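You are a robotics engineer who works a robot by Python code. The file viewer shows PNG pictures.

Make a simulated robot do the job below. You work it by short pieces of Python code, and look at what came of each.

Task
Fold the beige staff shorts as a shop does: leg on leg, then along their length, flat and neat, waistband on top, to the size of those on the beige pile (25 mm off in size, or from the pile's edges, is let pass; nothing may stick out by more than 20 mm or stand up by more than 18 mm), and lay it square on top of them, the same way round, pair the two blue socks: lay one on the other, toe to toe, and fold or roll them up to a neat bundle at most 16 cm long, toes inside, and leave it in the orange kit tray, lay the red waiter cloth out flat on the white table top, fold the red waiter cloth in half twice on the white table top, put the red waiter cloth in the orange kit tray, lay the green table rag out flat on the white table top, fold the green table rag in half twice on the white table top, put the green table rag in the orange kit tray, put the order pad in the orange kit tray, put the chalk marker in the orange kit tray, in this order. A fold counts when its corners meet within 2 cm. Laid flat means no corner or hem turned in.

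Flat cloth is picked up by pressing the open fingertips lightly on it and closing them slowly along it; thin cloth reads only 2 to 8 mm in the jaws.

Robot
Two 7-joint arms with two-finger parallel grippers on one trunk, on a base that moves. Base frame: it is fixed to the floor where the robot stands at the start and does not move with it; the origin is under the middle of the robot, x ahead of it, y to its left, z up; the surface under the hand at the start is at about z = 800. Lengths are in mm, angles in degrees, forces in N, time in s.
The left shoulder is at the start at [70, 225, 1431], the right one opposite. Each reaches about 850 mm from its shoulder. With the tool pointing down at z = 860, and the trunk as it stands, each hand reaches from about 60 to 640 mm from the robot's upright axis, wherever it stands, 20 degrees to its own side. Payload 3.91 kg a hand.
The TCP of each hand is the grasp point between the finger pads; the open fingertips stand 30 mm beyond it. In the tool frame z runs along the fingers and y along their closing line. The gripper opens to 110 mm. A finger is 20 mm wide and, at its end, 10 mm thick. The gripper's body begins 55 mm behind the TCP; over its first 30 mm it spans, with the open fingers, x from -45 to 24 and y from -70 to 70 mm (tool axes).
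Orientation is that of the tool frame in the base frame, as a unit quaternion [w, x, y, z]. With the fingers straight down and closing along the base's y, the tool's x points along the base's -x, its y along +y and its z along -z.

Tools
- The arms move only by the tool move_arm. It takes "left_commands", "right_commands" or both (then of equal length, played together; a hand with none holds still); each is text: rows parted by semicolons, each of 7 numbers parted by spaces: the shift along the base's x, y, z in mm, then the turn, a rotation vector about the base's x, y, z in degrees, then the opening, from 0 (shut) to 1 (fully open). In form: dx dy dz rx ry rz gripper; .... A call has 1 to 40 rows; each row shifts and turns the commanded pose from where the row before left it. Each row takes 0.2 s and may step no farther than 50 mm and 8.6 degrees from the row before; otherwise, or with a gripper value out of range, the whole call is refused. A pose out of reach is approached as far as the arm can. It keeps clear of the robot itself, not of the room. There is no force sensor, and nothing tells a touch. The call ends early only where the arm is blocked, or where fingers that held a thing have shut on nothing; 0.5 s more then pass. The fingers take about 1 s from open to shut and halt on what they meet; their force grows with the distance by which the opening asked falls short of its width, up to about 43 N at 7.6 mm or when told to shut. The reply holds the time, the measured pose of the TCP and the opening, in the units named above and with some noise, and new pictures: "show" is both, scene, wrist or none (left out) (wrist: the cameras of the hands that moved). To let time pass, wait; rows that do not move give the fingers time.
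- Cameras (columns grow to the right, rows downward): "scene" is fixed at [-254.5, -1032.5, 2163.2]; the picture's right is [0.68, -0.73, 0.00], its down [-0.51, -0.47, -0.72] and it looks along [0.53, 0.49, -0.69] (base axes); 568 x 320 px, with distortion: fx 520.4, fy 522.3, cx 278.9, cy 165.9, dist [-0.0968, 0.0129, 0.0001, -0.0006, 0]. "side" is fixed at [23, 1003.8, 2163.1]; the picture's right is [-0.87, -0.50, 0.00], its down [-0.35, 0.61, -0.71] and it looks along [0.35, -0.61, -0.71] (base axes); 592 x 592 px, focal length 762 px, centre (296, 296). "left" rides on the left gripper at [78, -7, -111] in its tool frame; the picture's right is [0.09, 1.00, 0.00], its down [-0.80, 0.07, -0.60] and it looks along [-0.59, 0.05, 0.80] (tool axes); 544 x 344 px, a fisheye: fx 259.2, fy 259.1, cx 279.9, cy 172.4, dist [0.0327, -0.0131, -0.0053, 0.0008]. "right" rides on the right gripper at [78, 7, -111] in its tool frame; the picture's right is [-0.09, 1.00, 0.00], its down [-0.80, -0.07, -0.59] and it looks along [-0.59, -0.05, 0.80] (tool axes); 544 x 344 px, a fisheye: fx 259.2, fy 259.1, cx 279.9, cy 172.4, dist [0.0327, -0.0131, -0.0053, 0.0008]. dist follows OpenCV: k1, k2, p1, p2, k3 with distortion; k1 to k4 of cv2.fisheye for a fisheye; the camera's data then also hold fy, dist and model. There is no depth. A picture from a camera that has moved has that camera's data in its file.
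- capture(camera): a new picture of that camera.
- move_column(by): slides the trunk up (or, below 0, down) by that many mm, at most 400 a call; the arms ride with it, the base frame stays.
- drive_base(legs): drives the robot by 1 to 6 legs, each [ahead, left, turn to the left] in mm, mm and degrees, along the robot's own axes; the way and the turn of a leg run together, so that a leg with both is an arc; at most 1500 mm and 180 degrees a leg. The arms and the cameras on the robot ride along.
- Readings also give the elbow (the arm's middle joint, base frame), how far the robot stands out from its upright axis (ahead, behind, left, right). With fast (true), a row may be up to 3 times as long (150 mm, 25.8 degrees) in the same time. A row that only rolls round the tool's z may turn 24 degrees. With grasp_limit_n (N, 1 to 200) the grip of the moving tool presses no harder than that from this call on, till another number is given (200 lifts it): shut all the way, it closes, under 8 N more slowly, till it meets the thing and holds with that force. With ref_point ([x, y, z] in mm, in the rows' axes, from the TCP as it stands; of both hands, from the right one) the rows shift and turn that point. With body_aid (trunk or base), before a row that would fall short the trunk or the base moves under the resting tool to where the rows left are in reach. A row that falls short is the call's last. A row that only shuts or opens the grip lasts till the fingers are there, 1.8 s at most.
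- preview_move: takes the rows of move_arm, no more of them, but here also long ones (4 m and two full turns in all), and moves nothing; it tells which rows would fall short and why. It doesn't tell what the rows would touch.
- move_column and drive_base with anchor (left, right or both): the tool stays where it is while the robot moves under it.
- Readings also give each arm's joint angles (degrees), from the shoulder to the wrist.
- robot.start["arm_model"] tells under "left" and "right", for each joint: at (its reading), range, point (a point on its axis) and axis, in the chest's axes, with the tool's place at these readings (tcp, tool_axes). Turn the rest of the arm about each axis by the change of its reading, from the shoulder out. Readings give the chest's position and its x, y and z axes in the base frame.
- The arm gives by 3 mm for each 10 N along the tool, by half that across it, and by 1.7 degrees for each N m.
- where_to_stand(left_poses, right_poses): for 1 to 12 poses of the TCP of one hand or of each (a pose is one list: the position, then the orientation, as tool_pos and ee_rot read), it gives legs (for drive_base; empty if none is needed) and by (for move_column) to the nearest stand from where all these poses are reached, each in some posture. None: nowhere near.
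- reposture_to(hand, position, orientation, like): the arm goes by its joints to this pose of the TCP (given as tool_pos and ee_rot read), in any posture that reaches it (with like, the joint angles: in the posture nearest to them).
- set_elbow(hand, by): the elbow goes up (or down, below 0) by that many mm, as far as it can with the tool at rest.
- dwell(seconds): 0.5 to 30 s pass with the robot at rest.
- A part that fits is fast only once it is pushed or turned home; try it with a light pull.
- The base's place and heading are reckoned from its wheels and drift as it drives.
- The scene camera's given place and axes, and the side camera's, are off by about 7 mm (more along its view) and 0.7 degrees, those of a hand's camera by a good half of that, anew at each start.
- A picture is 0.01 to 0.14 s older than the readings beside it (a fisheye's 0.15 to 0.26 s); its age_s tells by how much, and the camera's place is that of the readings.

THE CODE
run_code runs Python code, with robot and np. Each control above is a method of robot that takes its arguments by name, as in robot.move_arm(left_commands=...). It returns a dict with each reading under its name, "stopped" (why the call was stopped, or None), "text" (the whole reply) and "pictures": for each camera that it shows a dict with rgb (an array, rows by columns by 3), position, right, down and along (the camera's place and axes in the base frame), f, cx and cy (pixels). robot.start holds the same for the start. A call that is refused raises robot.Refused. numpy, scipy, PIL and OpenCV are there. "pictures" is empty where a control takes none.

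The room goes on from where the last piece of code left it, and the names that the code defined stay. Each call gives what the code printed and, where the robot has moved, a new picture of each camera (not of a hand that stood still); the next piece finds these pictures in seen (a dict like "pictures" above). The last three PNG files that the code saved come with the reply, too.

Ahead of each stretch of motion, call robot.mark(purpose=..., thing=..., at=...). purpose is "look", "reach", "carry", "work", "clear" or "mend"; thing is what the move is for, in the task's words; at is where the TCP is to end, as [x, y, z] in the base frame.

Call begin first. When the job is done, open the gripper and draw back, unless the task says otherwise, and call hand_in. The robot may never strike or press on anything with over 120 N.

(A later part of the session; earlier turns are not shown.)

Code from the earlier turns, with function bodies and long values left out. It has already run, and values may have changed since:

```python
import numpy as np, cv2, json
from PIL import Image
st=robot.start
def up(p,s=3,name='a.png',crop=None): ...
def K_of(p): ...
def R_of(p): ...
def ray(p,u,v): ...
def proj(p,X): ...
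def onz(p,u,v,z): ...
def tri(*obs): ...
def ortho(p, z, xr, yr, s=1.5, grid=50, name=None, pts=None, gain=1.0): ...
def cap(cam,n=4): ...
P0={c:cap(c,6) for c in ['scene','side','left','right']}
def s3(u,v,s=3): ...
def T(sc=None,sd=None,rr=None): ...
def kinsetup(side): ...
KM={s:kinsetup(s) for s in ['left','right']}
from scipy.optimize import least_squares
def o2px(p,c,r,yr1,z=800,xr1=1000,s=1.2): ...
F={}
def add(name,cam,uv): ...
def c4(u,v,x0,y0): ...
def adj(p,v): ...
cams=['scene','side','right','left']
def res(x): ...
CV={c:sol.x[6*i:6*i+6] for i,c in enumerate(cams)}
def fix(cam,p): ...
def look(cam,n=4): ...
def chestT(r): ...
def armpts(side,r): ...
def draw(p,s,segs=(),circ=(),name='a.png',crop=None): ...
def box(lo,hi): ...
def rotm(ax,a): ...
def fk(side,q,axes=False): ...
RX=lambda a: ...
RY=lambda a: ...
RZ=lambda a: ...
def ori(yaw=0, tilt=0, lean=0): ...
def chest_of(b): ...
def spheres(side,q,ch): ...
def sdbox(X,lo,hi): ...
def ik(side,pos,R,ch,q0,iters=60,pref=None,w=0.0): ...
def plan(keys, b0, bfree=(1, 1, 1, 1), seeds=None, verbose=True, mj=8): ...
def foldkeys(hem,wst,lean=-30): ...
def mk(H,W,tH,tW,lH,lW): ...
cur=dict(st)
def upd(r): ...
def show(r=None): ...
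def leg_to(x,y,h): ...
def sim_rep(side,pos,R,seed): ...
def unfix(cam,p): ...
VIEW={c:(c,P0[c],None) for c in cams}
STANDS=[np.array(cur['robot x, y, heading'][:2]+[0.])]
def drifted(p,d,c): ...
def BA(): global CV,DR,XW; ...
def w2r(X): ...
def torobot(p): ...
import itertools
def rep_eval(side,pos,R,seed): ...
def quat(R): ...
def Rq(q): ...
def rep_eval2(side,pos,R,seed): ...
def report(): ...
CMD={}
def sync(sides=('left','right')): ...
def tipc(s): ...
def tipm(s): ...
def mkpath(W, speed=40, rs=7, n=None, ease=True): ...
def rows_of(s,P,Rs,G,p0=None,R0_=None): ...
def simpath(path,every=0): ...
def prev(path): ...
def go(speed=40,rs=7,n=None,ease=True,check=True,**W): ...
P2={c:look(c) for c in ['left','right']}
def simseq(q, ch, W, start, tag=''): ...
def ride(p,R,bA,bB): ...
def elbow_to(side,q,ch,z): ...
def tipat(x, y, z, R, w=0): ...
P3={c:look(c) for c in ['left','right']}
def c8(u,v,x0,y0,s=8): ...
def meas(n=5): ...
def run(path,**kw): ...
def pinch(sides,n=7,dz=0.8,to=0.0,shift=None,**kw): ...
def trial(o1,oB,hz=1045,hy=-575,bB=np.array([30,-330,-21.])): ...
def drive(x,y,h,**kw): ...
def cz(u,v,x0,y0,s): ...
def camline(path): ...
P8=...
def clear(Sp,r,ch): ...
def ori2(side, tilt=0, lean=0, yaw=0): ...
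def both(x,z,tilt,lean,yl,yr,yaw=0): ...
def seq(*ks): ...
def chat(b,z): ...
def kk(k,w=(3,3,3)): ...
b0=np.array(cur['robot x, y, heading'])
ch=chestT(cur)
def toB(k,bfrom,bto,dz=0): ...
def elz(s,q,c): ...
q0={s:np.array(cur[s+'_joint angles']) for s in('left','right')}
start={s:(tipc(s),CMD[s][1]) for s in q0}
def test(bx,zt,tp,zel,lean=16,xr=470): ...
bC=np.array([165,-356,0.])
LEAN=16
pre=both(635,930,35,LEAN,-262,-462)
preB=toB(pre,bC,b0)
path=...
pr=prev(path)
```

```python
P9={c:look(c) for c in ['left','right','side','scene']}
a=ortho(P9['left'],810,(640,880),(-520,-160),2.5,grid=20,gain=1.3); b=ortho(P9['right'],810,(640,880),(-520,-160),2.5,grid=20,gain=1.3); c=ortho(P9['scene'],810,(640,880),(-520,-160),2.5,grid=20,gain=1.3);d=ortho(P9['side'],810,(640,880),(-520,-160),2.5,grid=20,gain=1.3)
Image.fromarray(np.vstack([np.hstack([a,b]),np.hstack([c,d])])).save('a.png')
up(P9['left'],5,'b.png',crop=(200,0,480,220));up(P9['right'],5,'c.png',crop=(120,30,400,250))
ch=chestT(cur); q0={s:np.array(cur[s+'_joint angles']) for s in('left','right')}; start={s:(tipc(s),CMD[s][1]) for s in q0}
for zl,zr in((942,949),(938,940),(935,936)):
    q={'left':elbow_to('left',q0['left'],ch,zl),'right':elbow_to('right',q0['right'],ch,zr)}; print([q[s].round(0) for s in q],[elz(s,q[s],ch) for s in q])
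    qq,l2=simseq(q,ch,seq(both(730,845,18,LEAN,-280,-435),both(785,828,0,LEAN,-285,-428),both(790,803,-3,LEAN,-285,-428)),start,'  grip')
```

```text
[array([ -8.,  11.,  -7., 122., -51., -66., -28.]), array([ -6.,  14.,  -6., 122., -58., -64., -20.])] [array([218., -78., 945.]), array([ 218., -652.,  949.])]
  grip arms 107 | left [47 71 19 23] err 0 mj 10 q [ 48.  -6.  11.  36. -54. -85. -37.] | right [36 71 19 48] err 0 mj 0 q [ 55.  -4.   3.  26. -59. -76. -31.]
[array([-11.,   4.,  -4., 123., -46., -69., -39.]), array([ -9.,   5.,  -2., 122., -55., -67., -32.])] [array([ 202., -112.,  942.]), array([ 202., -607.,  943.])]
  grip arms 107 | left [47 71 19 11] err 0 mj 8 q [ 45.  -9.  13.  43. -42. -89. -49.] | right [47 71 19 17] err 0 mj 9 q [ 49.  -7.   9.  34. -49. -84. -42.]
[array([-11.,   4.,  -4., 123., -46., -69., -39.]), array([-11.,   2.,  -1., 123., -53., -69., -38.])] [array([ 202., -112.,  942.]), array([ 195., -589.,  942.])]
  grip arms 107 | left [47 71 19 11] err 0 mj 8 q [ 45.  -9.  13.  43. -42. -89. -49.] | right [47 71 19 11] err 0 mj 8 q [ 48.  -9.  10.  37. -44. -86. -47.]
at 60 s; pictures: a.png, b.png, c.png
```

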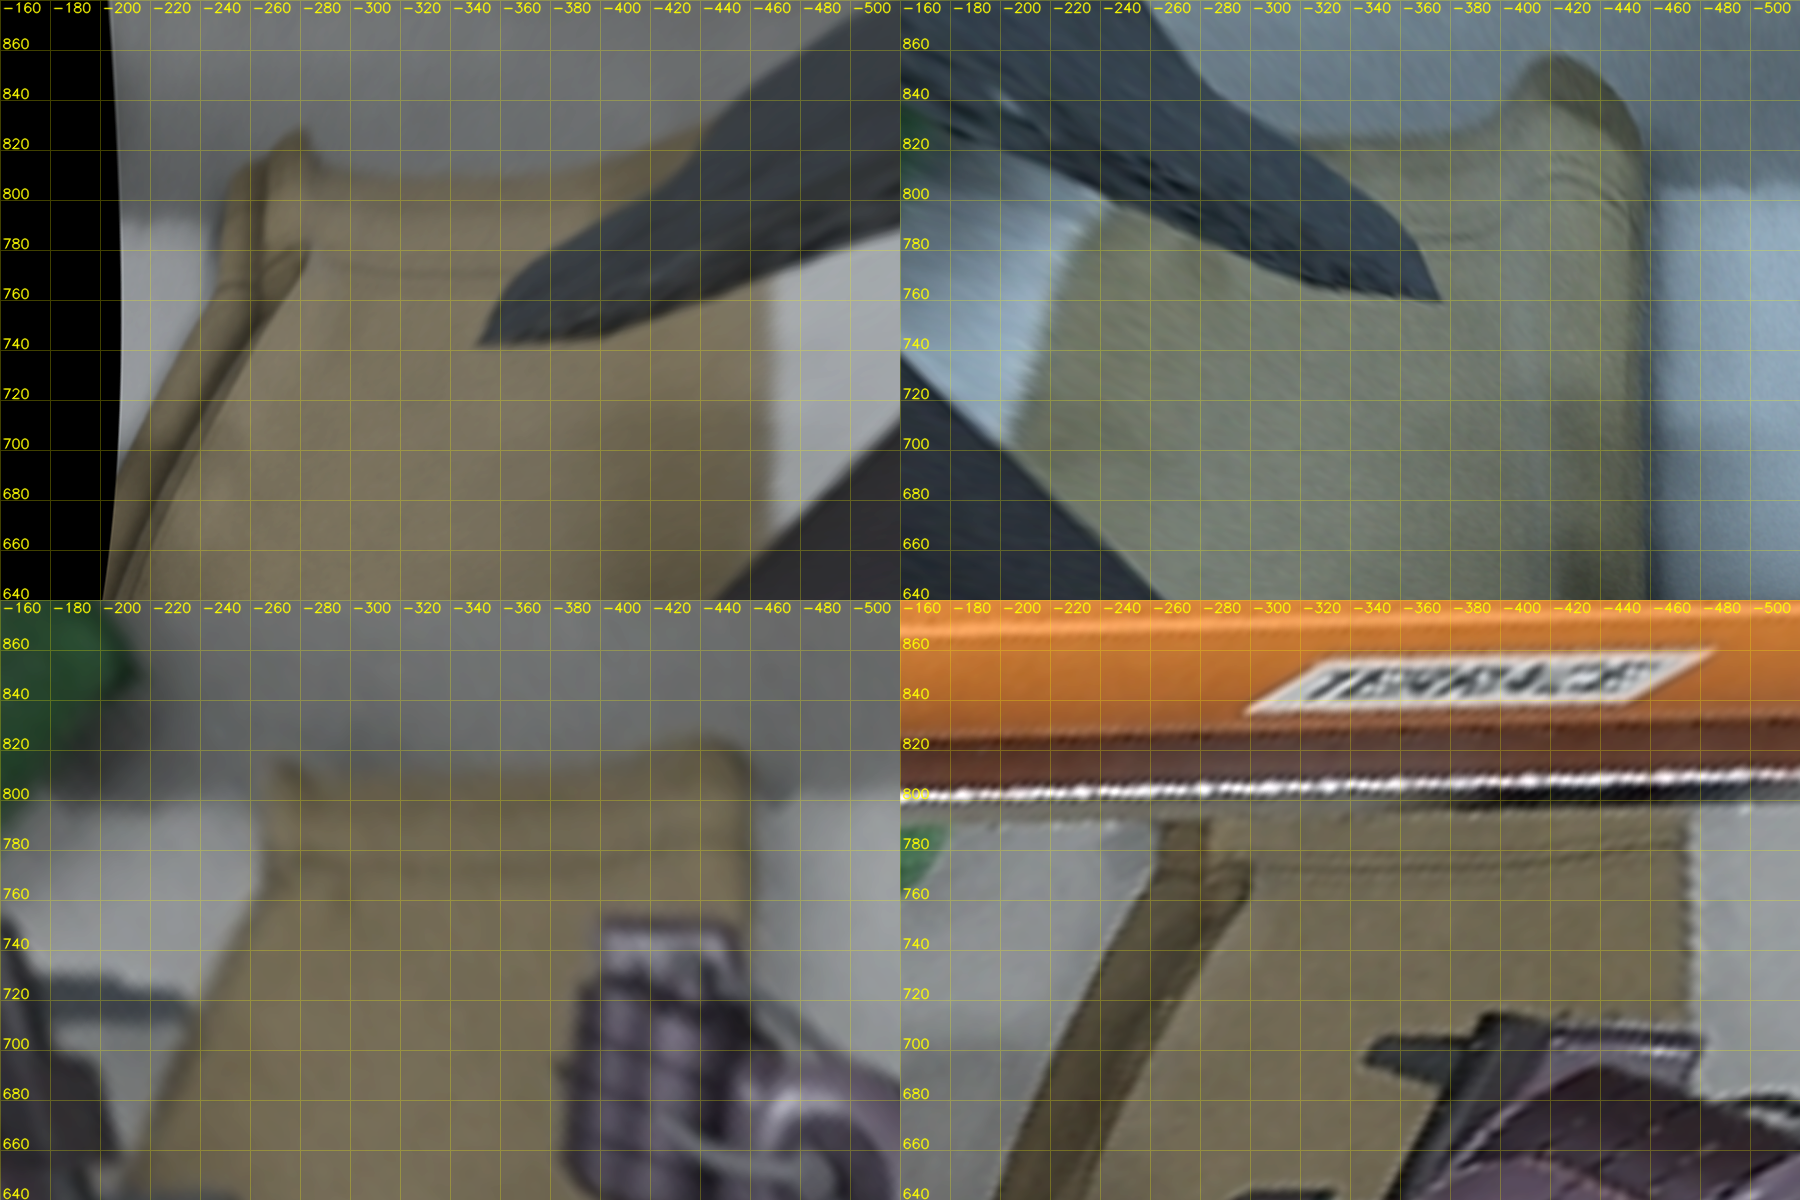

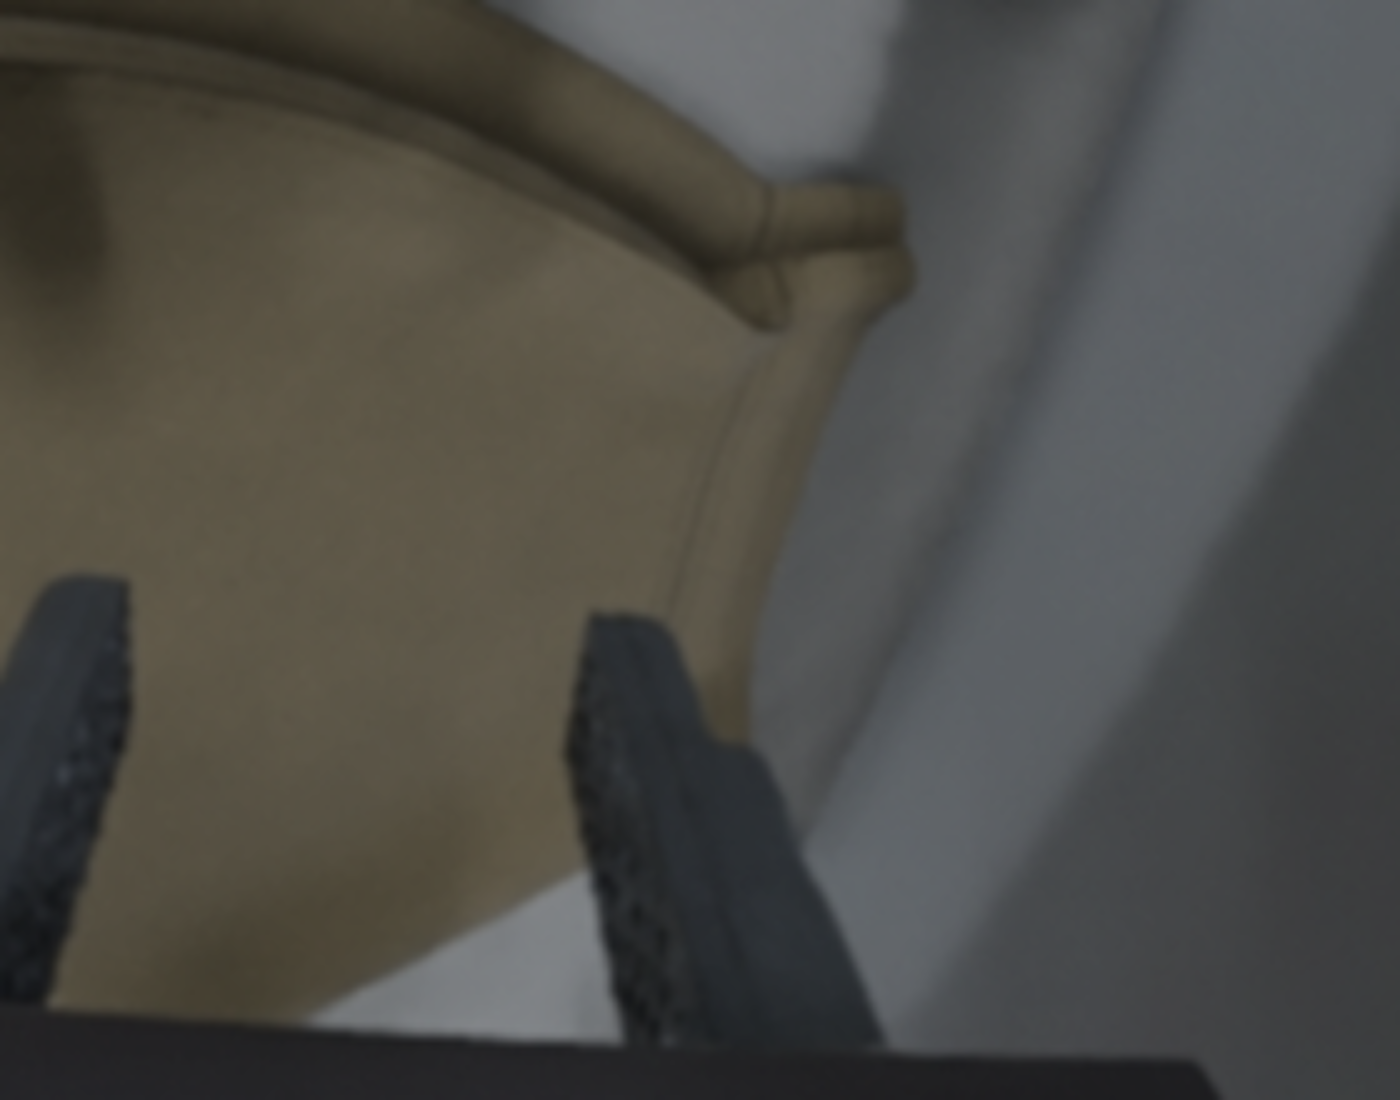

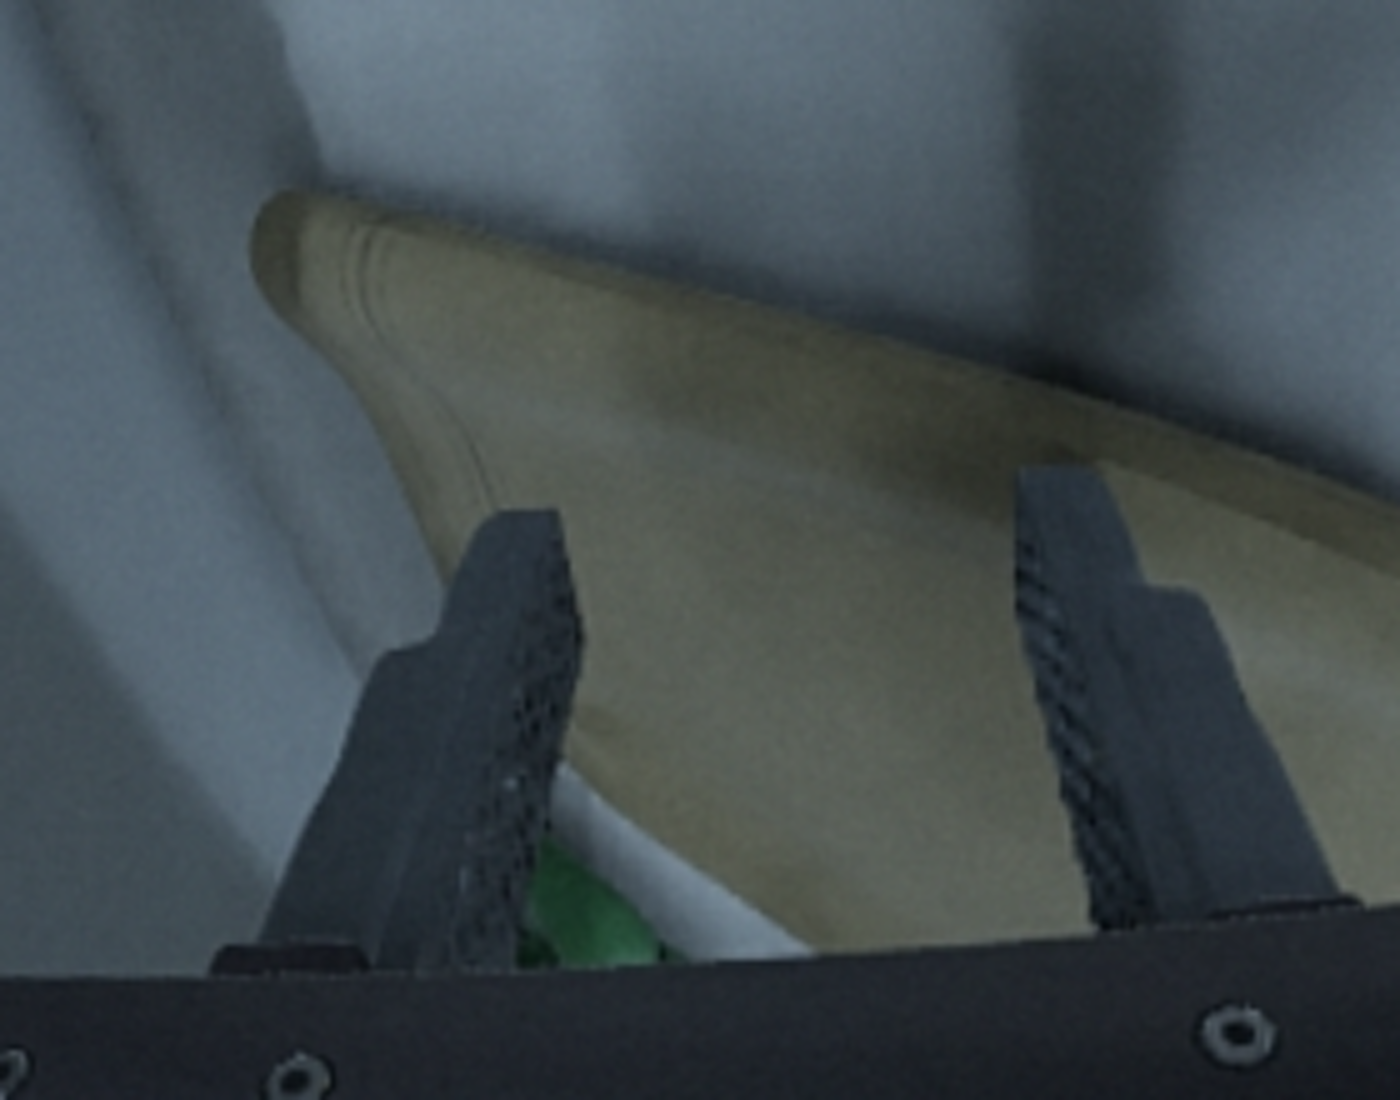

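```python
def toolpts(p,side,r,pts):
    t=np.array(r[side+'_tool_pos']); R=Rq(r[side+'_ee_rot']); return [t+R@np.array(v) for v in pts]
ims=[]
for side in('left','right'):
    p=fix(side,st['pictures'][side]); p['rgb']=P0[side]['rgb']; s=10
    for sg in(-1,1):
        uv=proj(p,np.array(toolpts(p,side,st,[(10,sg*55,30),(-10,sg*55,30),(10,sg*65,30)])))
        c=uv.mean(0).astype(int); x0,y0=c[0]-30,c[1]-25
        im=cv2.resize(np.clip(p['rgb'][y0:y0+60,x0:x0+60].astype(float)*1.4,0,255).astype(np.uint8),None,fx=s,fy=s,interpolation=cv2.INTER_CUBIC)
        for q in uv: cv2.drawMarker(im,(int((q[0]-x0+.5)*s),int((q[1]-y0+.5)*s)),(255,0,0),cv2.MARKER_CROSS,10,1)
        ims.append(im); print(side,sg,x0,y0,uv.round(1).tolist())
Image.fromarray(np.vstack([np.hstack(ims[:2]),np.hstack(ims[2:])])).save('a.png')
```

```text
left -1 153 102 [[187.2, 117.9], [190.2, 145.7], [172.1, 117.5]]
left 1 335 114 [[363.5, 130.6], [356.0, 156.9], [377.7, 132.2]]
right -1 162 122 [[194.3, 138.0], [201.9, 163.8], [180.2, 139.7]]
right 1 343 108 [[368.9, 124.4], [366.2, 151.7], [383.9, 123.8]]
at 60 s; pictures: a.png
```

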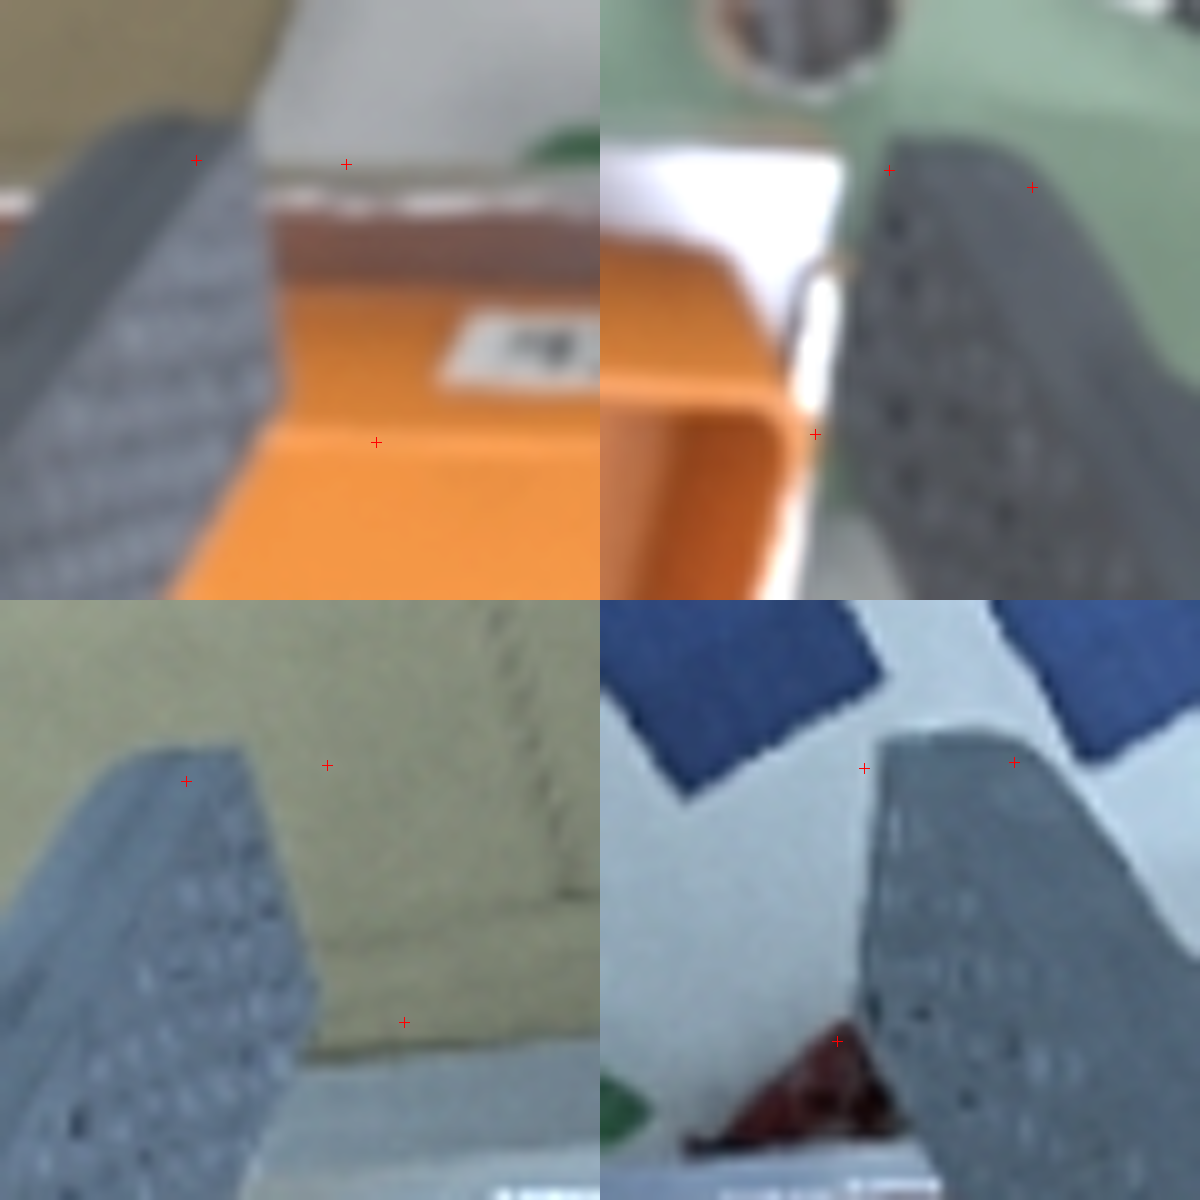

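```python
FT={'left':[((10,-55,30),(177.0,113.5)),((-10,-55,30),(181.2,141.5)),((10,55,30),(363.5,127.5)),((-10,55,30),(358.0,153.5)),((10,-21.85,30),(232.1,115.2)),((10,21.85,30),(310.6,121.4))],
 'right':[((10,-55,30),(185.8,136.0)),((-10,-55,30),(193.7,161.5)),((10,55,30),(370.5,121.5)),((-10,55,30),(368.5,147.0)),((10,-23,30),(237.7,131.4)),((10,23,30),(317.4,123.9))]}
# camera in the tool frame, as told (mean of all pictures so far)
CT={}
for side in('left','right'):
    rs=[robot.dwell(seconds=0.5)] if False else []
    p=st['pictures'][side]; t=np.array(st[side+'_tool_pos']); R=Rq(st[side+'_ee_rot'])
    q=dict(p); q['position']=R.T@(p['position']-t)
    for k in('right','down','along'): q[k]=R.T@p[k]
    CT[side]=q; print(side,q['position'].round(1),q['along'].round(3),q['right'].round(3))
OLD={k:{c:unfix(c,p) for c,p in v.items()} for k,v in dict(P9=P9,P8=P8,P2=P2,P3=P3).items()}
VIEW['r2']=('right',OLD['P2']['right'],0); VIEW['r3']=('right',OLD['P3']['right'],0)
add('tc','r2',c8(138,162,215,5)); add('tc','r3',c8(148,178,195,20)); add('tc','right1',s3(917,12)); add('tc','right',s3(292,124)); add('tc','side',s3(1305,534,2.5))
add('hRi','r2',s3(1625,264)); add('cr','r2',s3(1490,600))
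def BA():
    global CV,DR,XW
    names=[n for n in F if len(F[n])>1]; ns=len(STANDS)
    X0=np.array([tri(*[(VIEW[v][1],*uv) for v,uv in F[n].items()])[0] for n in names])
    flat=[i for i,n in enumerate(names) if n[0] in 'shcw' and n!='sh1']
    def res(x):
        cv=dict(zip(cams,x[:24].reshape(4,6))); zt=x[24]; dr=x[25:25+3*ns].reshape(-1,3); X=x[25+3*ns:].reshape(-1,3); r=[]; Q={}
        for v,(c,p,k) in VIEW.items():
            Q[v]=adj(p,cv[c])
            if k is not None: Q[v]=drifted(Q[v],dr[k],STANDS[k])
        for i,n in enumerate(names):
            w=0.5 if i in flat or n[0] in 'gk' else 1.0
            for v,uv in F[n].items(): r+=list((proj(Q[v],X[i])-uv)/w)
        for i in flat: r.append((X[i,2]-zt)/1.5)
        for i,c in enumerate(cams):
            sp=np.array([4,4,10]) if i<2 else np.array([3,3,7]); sr=np.radians(0.45 if i<2 else 0.3)
            r+=list(cv[c][:3]/sp)+list(cv[c][3:]/sr)
        for c in FT:
            q=adj(CT[c],cv[c])
            for P,uv in FT[c]: r+=list((proj(q,np.array([P[0]*.92,P[1],P[2]]))-uv)/0.6)
        r.append((zt-804)/4); r+=list((dr/np.array([20,20,1.])).ravel())
        return np.array(r)
    sol=least_squares(res,np.r_[np.zeros(24),803,np.zeros(3*ns),X0.ravel()],loss='soft_l1',x_scale='jac')
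    CV={c:sol.x[6*i:6*i+6] for i,c in enumerate(cams)}; DR=sol.x[25:25+3*ns].reshape(-1,3)
    for c in cams: print(c,CV[c][:3].round(1),np.degrees(CV[c][3:]).round(2))
    print('zt',sol.x[24],'rms',np.sqrt(np.mean(sol.fun**2)),'drift',DR.round(2))
    XW=dict(zip(names,sol.x[25+3*ns:].reshape(-1,3)))
BA()
for n,X in XW.items(): print(n,X.round(1))
P9={c:fix(c,p) for c,p in OLD['P9'].items()}
a=ortho(P9['left'],808,(640,880),(-520,-160),2.5,grid=20,gain=1.3); b=ortho(P9['right'],808,(640,880),(-520,-160),2.5,grid=20,gain=1.3); c=ortho(P9['scene'],808,(640,880),(-520,-160),2.5,grid=20,gain=1.3);d=ortho(P9['side'],808,(640,880),(-520,-160),2.5,grid=20,gain=1.3)
Image.fromarray(np.vstack([np.hstack([a,b]),np.hstack([c,d])])).save('a.png')
```

```text
left [  79.4   -6.7 -111.7] [-0.592  0.051  0.804] [0.087 0.996 0.001]
right [  78.6    6.8 -112. ] [-0.592 -0.055  0.804] [-0.09   0.996  0.002]
scene [ 3.8  0.7 17.6] [ 0.59  0.1  -0.22]
side [-1.1 -2.   6.8] [ 0.27 -0.32 -0.17]
right [ 0.6 -2.   9.6] [-0.18 -0.27 -0.03]
left [ 4.3  2.7 12. ] [ 0.06 -0.36 -0.31]
zt 802.2179965834973 rms 0.5673440707810553 drift [[ 0.83 -9.14  0.05]]
s2l [661.9 214.3 802.5]
s2r [702.2 147.6 802.2]
s1l [666.2  70.6 802.2]
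s1r [705.5   4.4 802.8]
s2t [296.1 153.1 801.8]
s2tl [315.9 193.6 801.8]
s1t [299.4   3.3 801.6]
s1tl [319.9  44.4 801.5]
hLo [ 330.9 -138.2  804.3]
hLi [ 338.7 -420.   801.7]
hRi [ 340.2 -488.7  801.9]
cr [ 526.5 -449.9  800.7]
wc [ 756.  -444.9  802.1]
wL [ 817.6 -248.7  803.6]
g1 [615.3 343.5 797.7]
g2 [356.4 341.6 796.9]
g3 [613.3 602.2 797.7]
hRo [ 347.3 -772.   802.9]
g4 [354.4 599.2 799.2]
p1 [ 909.9 -597.9 1188.3]
p2 [ 901.9 -327.9 1185. ]
p3 [ 704.2 -319.8 1177.8]
p4 [ 640.8 -421.3 1178.9]
p5 [ 645.6 -613.9 1181.8]
pad1 [ 763.7 -654.4 1170.5]
pad2 [ 768.4 -729.5 1171.8]
pad3 [ 663.8 -737.3 1171.4]
t1 [ 915.  -195.7 1210.1]
t2 [ 631.3 -202.6 1210.4]
t3 [ 621.2  207.9 1211.5]
sh1 [ 600.8  225.  1156.2]
k1 [ 679.4 -812.4  796.5]
k2 [ 429.8 -827.1  797.3]
pad4 [ 658.9 -662.5 1170.4]
tc [ 299.8 -777.   798.1]
at 60 s; pictures: a.png
```

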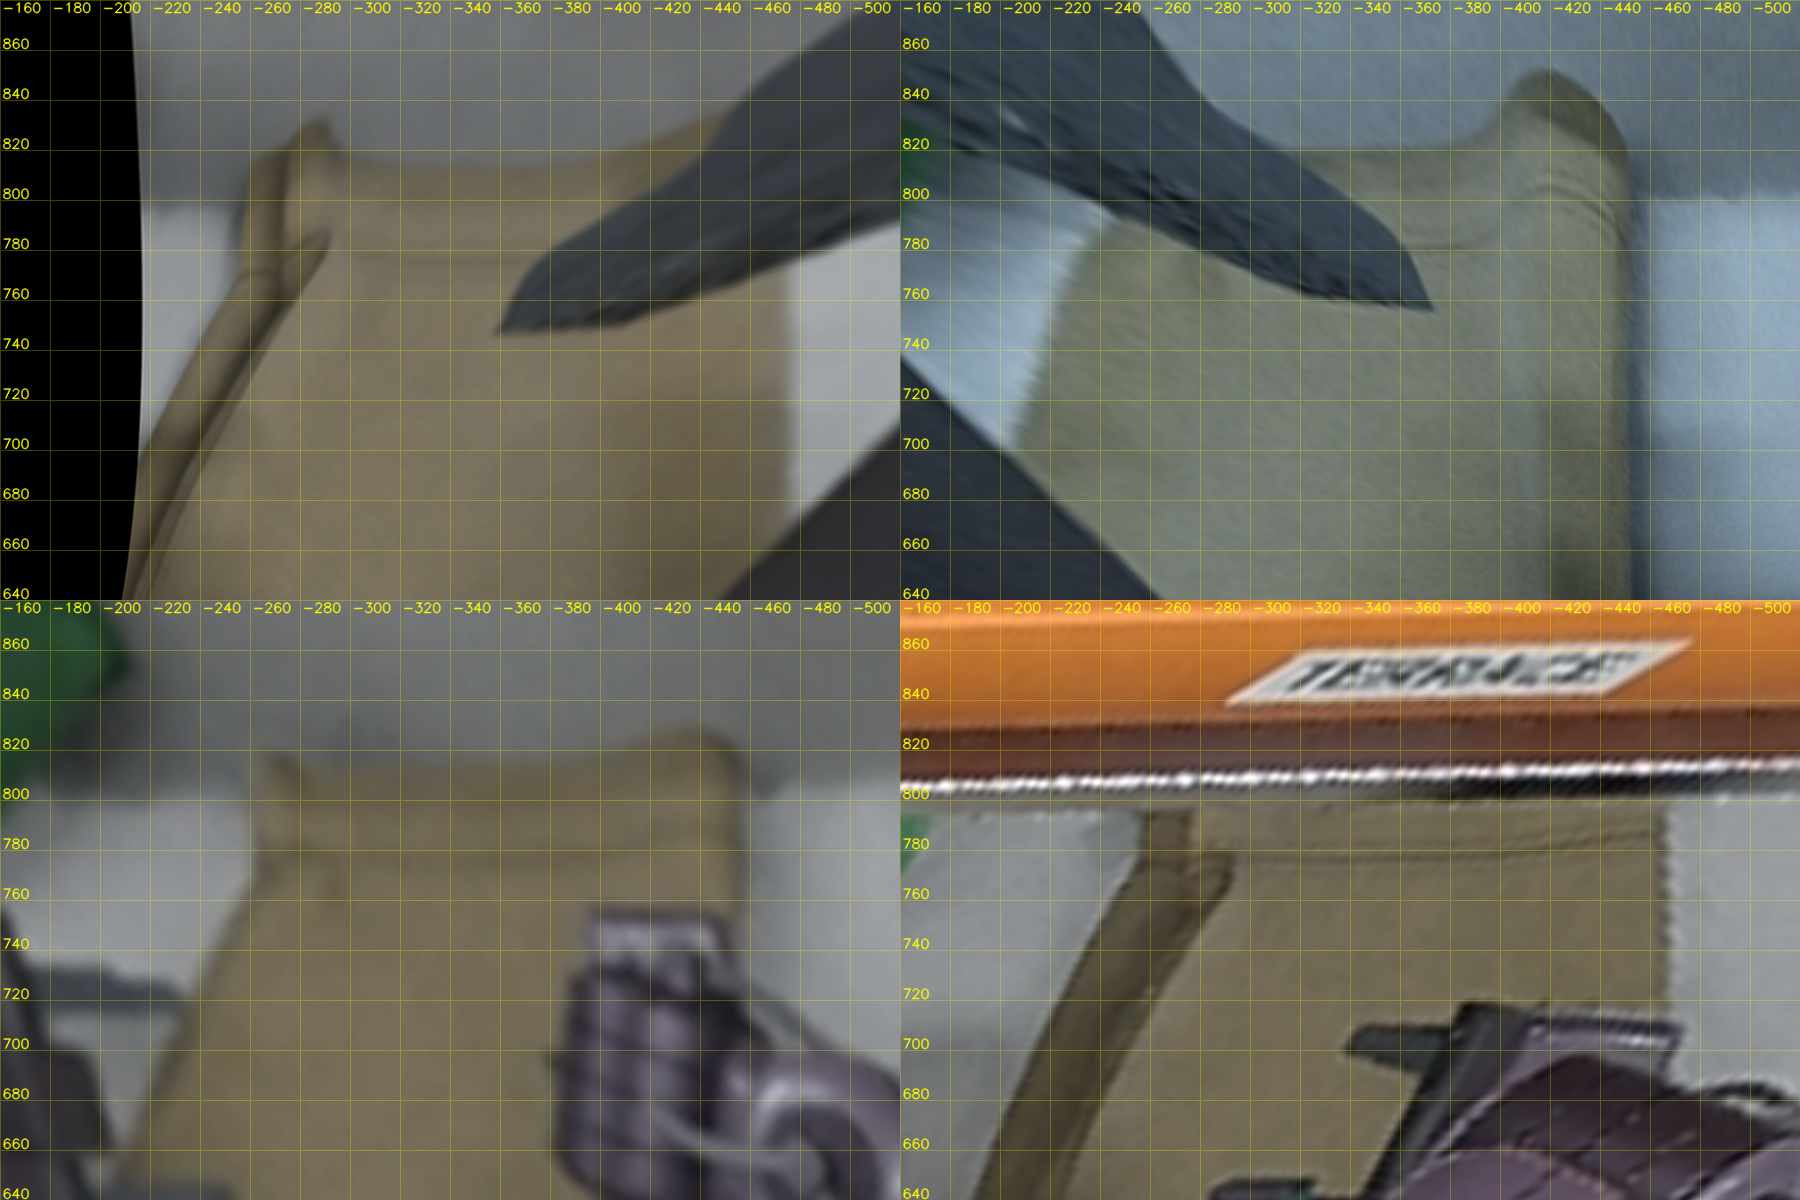

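```python
DRIFT=[np.array([0.,0,0]),np.zeros(3)]
robot.mark(purpose='reach',thing='beige staff shorts',at=[790,-290,850])
r=upd(robot.set_elbow(hand='left',by=-126)); r=upd(robot.set_elbow(hand='right',by=-6)) if False else r
show(); report()
def two(xl,xr,z,tilt,yl=-292,yr=-420,g=None,lean=None):
    l=LEAN if lean is None else lean
    return {'left':((xl,yl,z),ori2('left',tilt,l),g),'right':((xr,yr,z),ori2('right',tilt,l),g)}
path=mkpath(seq(two(730,732,852,18,-282,-436,.5),two(788,792,832,-3,g=.5),two(790,794,818,-8,g=.5)),speed=[35,25,12],rs=6)
simpath(path); pr=prev(path)
```

```text
left [622.0, -260.9, 894.1] w 51.9 q [-7.5, 11.5, -7.4, 122.1, -52.2, -65.9, -26.1]
right [618.7, -478.1, 894.2] w 52.3 q [-6.1, 14.3, -6.6, 121.9, -57.3, -63.7, -20.3]
base [166.8, -355.5, -1.1] chest [168.9, -356.8, 1240.5] t 61.4
left shelf,table,wall,body [80, 88, 252, 93] elbow [222.0, -75.0, 946.0]
right shelf,table,wall,body [83, 91, 256, 99] elbow [220.0, -654.0, 949.0]
arms 164
sim N 10 arms 92 | left shelf,table,wall,body [27 76  9 26] err 0 q [ 56.  -6.  12.  25. -53. -86. -37.] | right shelf,table,wall,body [ 1 78  5 42] err 0 q [ 63.  -6.   6.  13. -47. -79. -41.]
preview: right hand would fall short: row 4, 5, 6, 7, 8, 9, 10 (row 4: the arm would meet the robot's body; short by 11.0 mm and 2.0 degrees; another posture of the arm reaches the last pose; with body_aid the robot looks for a place from which the rows are in reach)
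at 61 s; pictures: scene, side
```

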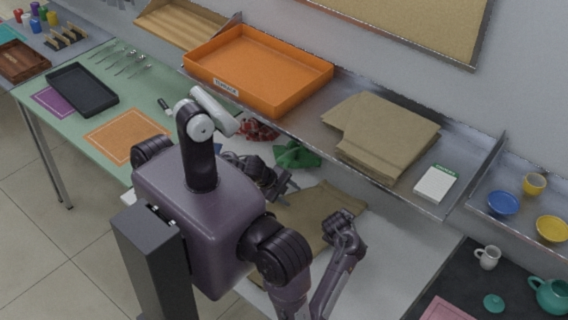

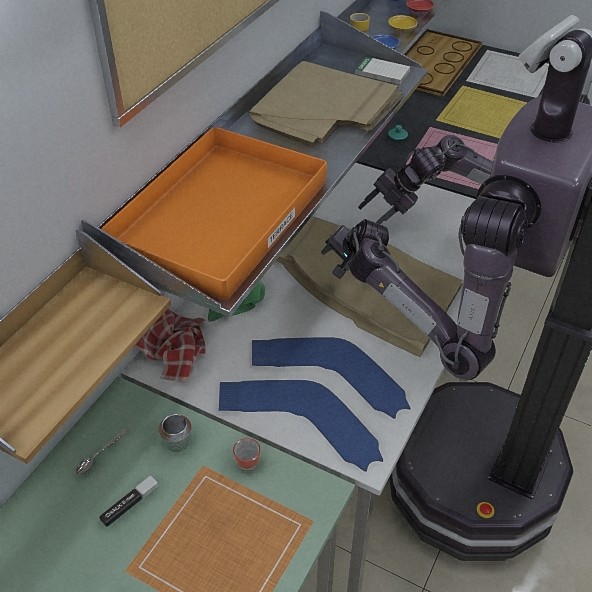

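```python
def pv(path,sides=None):
    r=robot.preview_move(**{s+'_commands':rows_of(s,*[x[:40] for x in path[s]]) for s in (sides or path)}); return r['text'][:230]
print(pv(path,['right']))
for dx,ln,tl in[(-30,16,-8),(0,22,-8),(0,16,-3),(0,10,-8),(-30,22,-8)]:
    p_=mkpath(seq(two(730+dx,732+dx,852,18,-282,-436,.5,ln),two(788+dx,792+dx,832,-3,g=.5,lean=ln),two(790+dx,794+dx,806,tl,g=.5,lean=ln)),speed=[35,25,12],rs=6)
    print(dx,ln,tl,pv(p_)); simpath(p_)
```

```text
right hand would fall short: row 4, 5, 6, 7, 8, 9, 10 (row 4: the arm would meet the robot's body; short by 11.0 mm and 2.0 degrees; another posture of the arm reaches the last pose; with body_aid the robot looks for a place from 
-30 16 -8 left hand would fall short: row 3, 4, 5, 6, 7, 8 (row 3: the arm would meet the robot's body; short by 24.0 mm and 6.0 degrees; another posture of the arm reaches the last pose; with body_aid the robot looks for a place from which
sim N 10 arms 92 | left shelf,table,wall,body [41 69 39  1] err 0 q [ 47.  -9.  18.  39. -60. -94. -32.] | right shelf,table,wall,body [41 69 35  4] err 0 q [ 50.  -9.  13.  32. -57. -89. -33.]
0 22 -8 every row is in reach
sim N 11 arms 115 | left shelf,table,wall,body [37 67 10 16] err 0 q [ 55.  -5.  17.  23. -51. -83. -42.] | right shelf,table,wall,body [-34  67   6  57] err 0 q [ 67.  -4.   8.   2. -44. -72. -47.]
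0 16 -3 right hand would fall short: row 4, 5, 6, 7, 8 (row 4: the arm would meet the robot's body; short by 13.0 mm and 3.0 degrees; another posture of the arm reaches the last pose; with body_aid the robot looks for a place from which t
sim N 11 arms 92 | left shelf,table,wall,body [41 74 19 26] err 0 q [ 50.  -6.   9.  34. -57. -83. -33.] | right shelf,table,wall,body [26 74 15 42] err 0 q [ 56.  -5.   2.  24. -55. -76. -33.]
0 10 -8 every row is in reach
sim N 11 arms 68 | left shelf,table,wall,body [28 71  9 33] err 0 q [ 56.  -7.   5.  25. -45. -86. -40.] | right shelf,table,wall,body [-2 71  5 44] err 0 q [ 64.  -8.   1.  11. -39. -79. -45.]
-30 22 -8 every row is in reach
sim N 11 arms 115 | left shelf,table,wall,body [ 47  67  40 -13] err 4 q [ 46.  -9.  24.  38. -62. -93. -34.] | right shelf,table,wall,body [-26  67  36  57] err 0 q [ 68.  -2. -15.   2. -71. -52. -18.]
at 61 s; pictures: scene, side
```

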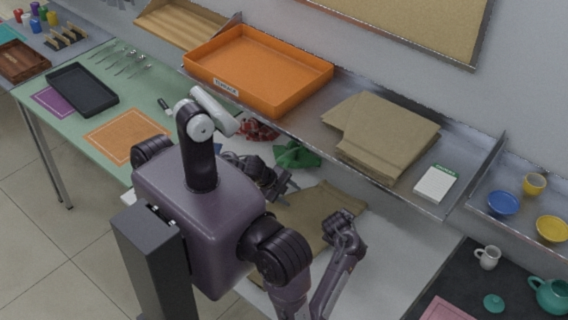

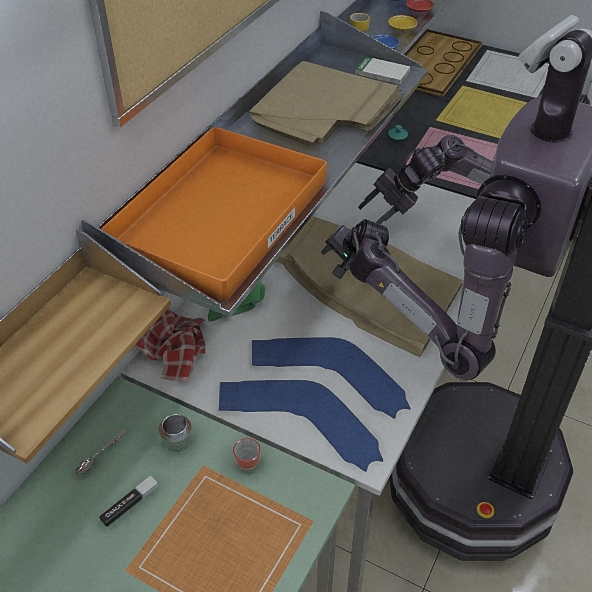

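```python
def simq(path,ch,q0=None,shift=np.zeros(3)):
    out={}
    for s in path:
        q=np.array(cur[s+'_joint angles']) if q0 is None else q0[s]; mn=np.full(4,999.); mj=99; em=0; rng=KM[s][5]
        for P,R in zip(*path[s][:2]):
            q,e=ik(s,P+shift,R,ch,q); Sp,r_,_,_=spheres(s,q,ch); mn=np.minimum(mn,[c.min() for c in clear(Sp,r_,ch)]); mj=min(mj,(q-rng[:,0]).min(),(rng[:,1]-q).min()); em=max(em,e)
        out[s]=(mn.astype(int).tolist(),int(mj),int(em),q.round(0).astype(int).tolist())
    return out
b0=np.array(cur['robot x, y, heading'])
for dx in(30,50):
  chX=chat(b0+[dx,0,0],1240)
  for ln,t1,x1 in itertools.product((12,16,19),(18,28),(750,)):
    p_=mkpath(seq(two(x1-dx,x1+2-dx,852,t1,-282,-436,.5,ln),two(788-dx,792-dx,832,2,g=.5,lean=ln),two(790-dx,794-dx,806,-8,g=.5,lean=ln)),speed=[35,25,12],rs=6)
    print(dx,ln,t1,simq(p_,chX,shift=np.array([dx,0,0])),pv(p_)[:45])
```

```text
30 12 18 {'left': ([38, 71, 9, 20], 8, 0, [45, -10, 14, 41, -58, -96, -32]), 'right': ([38, 71, 5, 29], 0, 0, [51, -8, 8, 30, -60, -89, -28])} every row is in reach
30 12 28 {'left': ([43, 71, 9, 33], 8, 0, [44, -11, 14, 44, -53, -97, -37]), 'right': ([43, 71, 5, 44], 10, 0, [50, -9, 9, 33, -57, -91, -31])} every row is in reach
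30 16 18 {'left': ([42, 69, 9, 17], 1, 0, [46, -9, 18, 39, -63, -94, -29]), 'right': ([42, 69, 5, 22], 0, 0, [51, -8, 12, 31, -61, -88, -29])} every row is in reach
30 16 28 {'left': ([47, 69, 9, 34], 8, 0, [46, -10, 18, 40, -61, -95, -32]), 'right': ([39, 69, 5, 50], 3, 0, [53, -7, 10, 28, -65, -85, -25])} every row is in reach
30 19 18 {'left': ([44, 68, 9, 10], 0, 0, [46, -10, 22, 40, -63, -94, -32]), 'right': ([44, 68, 5, 14], 0, 0, [49, -9, 17, 33, -60, -90, -33])} every row is in reach
30 19 28 {'left': ([50, 68, 9, 37], 1, 0, [48, -8, 19, 35, -68, -91, -25]), 'right': ([44, 68, 5, 57], 0, 0, [52, -7, 13, 28, -65, -85, -27])} every row is in reach
50 12 18 {'left': ([38, 71, 9, 5], 4, 0, [40, -13, 18, 50, -60, -102, -31]), 'right': ([38, 71, 5, 9], 0, 0, [45, -12, 14, 41, -64, -97, -26])} every row is in reach
50 12 28 {'left': ([43, 71, 9, 20], 6, 0, [39, -14, 17, 53, -54, -102, -37]), 'right': ([43, 71, 5, 29], 7, 0, [44, -12, 14, 43, -62, -98, -29])} every row is in reach
50 16 18 {'left': ([41, 69, 9, -2], 0, 0, [41, -14, 23, 48, -65, -101, -30]), 'right': ([42, 69, 5, 1], 0, 0, [44, -12, 19, 43, -64, -97, -30])} every row is in reach
50 16 28 {'left': ([47, 69, 9, 19], 4, 0, [41, -14, 23, 49, -64, -101, -31]), 'right': ([47, 69, 5, 33], 0, 0, [46, -11, 17, 38, -70, -94, -23])} every row is in reach
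50 19 18 {'left': ([44, 68, 9, -10], 0, 0, [38, -16, 25, 54, -55, -102, -41]), 'right': ([44, 68, 5, -6], 0, 0, [43, -13, 22, 44, -63, -97, -32])} every row is in reach
50 19 28 {'left': ([50, 68, 9, 20], 0, 0, [42, -13, 27, 46, -69, -101, -28]), 'right': ([50, 68, 5, 29], 0, 0, [46, -11, 21, 39, -70, -95, -25])} every row is in reach
at 61 s; pictures: scene, side
```

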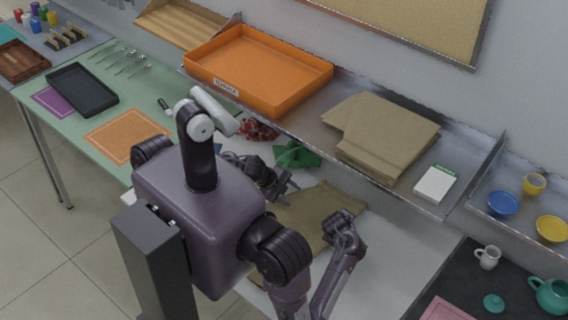

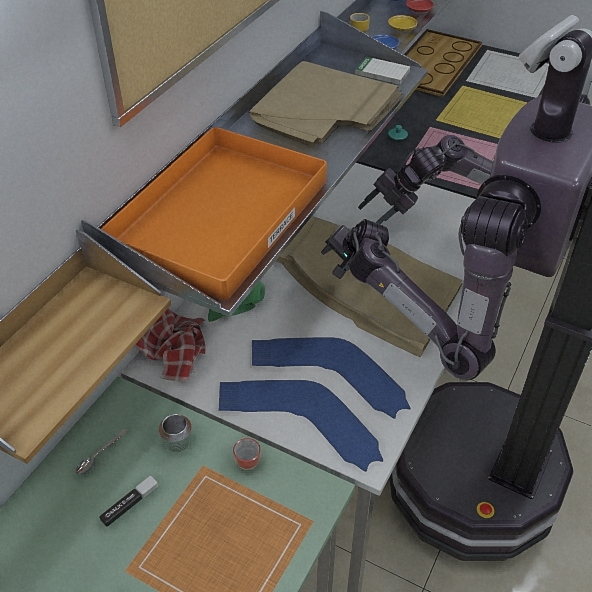

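```python
LEAN=12
robot.mark(purpose='reach',thing='beige staff shorts',at=[790,-290,850])
r=drive(202,-356,0)
path=mkpath(seq(two(750,752,854,28,-282,-436,.5),two(788,792,836,3,g=.5),two(790,794,826,-7,g=.5)),speed=[35,25,12],rs=6)
o=simq(path,chestT(cur)); print(o); t=pv(path); print(t)
if 'every row' in t and min(o[s][0][0] for s in o)>28:
    r=run(path); report()
    P10={c:look(c) for c in ['left','right']}
    up(P10['left'],5,'a.png',crop=(140,10,420,230));up(P10['right'],5,'b.png',crop=(140,10,420,230))
    a=ortho(P10['left'],808,(720,860),(-480,-220),3.4,grid=20,gain=1.3); b=ortho(P10['right'],808,(720,860),(-480,-220),3.4,grid=20,gain=1.3)
    Image.fromarray(np.hstack([a,b])).save('c.png')
```

```text
left [656.7, -252.8, 894.4] w 51.9 q [-7.5, 11.9, -7.8, 122.3, -51.8, -65.9, -26.0]
right [656.9, -469.6, 894.0] w 52.3 q [-6.2, 14.3, -6.6, 122.0, -57.3, -63.7, -20.3]
base [202.1, -356.0, 0.2] chest [205.6, -356.5, 1240.5] t 62.9
{'left': ([41, 76, 11, 32], 8, 0, [43, -14, 16, 49, -54, -101, -37]), 'right': ([41, 79, 7, 40], 9, 0, [47, -12, 16, 41, -64, -99, -27])}
every row is in reach
STOPPED: stopped in row 3 (left hand): the arm was blocked; the commanded pose is now the measured one
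EXTRA {'stopped in row 3 (left hand)': 'the arm was blocked; the commanded pose is now the measured one'}
!!! off target time_s: 66.3
left_tool_pos: [703.3, -259.1, 872.4]
left_ee_rot: [0.254, 0.7, 0.659, 0.103]
left_grip_width: 54.8
left_joint angles: [75.8, 44.3, -100.8, 109.8, -44.2, -34.5, 47.3]
left_elbow: [491.0, 66.0, 1182.0]
right_tool_pos: [713.9, -446.7, 886.2]
right_ee_rot: [-0.265, 0.701, -0.653, 0.106]
right_grip_width: 55.2
right_joint angles: [6.8, 8.0, -8.7, 107.9, -60.8, -70.3, -19.1]
right_elbow: [327.0, -619.0, 948.0]
left joints allow a turn about the tool's z of: [240.0, -260.0]
right joints allow a turn about the tool's z of: [100.0, -210.0]
trunk travel left (down, up): [-734.0, 206.0]
robot x, y, heading: [204.5, -356.7, -0.1]
stands out: [560.0, 260.0, 500.0, 320.0]
chest position: [206.5, -349.1, 1240.7]
chest axes: [[1.0, 0.0023, -0.0038], [-0.0023, 1.0, -0.0054], [0.0038, 0.0054, 1.0]]
stopped in row 3 (left hand): the arm was blocked; the commanded pose is now the measured one
left tip [ 717.7 -265.7  846.9] err [0. 0. 0.] w 54.8 q [76, 44, -101, 110, -44, -34, 47]
right tip [ 728.8 -439.7  861.1] err [0. 0. 0.] w 55.2 q [7, 8, -9, 108, -61, -70, -19]
left shelf,table,wall,body [-13, 83, 163, 99] elbow [491.0, 66.0, 1182.0]
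right shelf,table,wall,body [47, 82, 154, 79] elbow [327.0, -619.0, 948.0]
arms 126
at 66 s; pictures: scene, right, left, side, a.png, b.png, c.png
```

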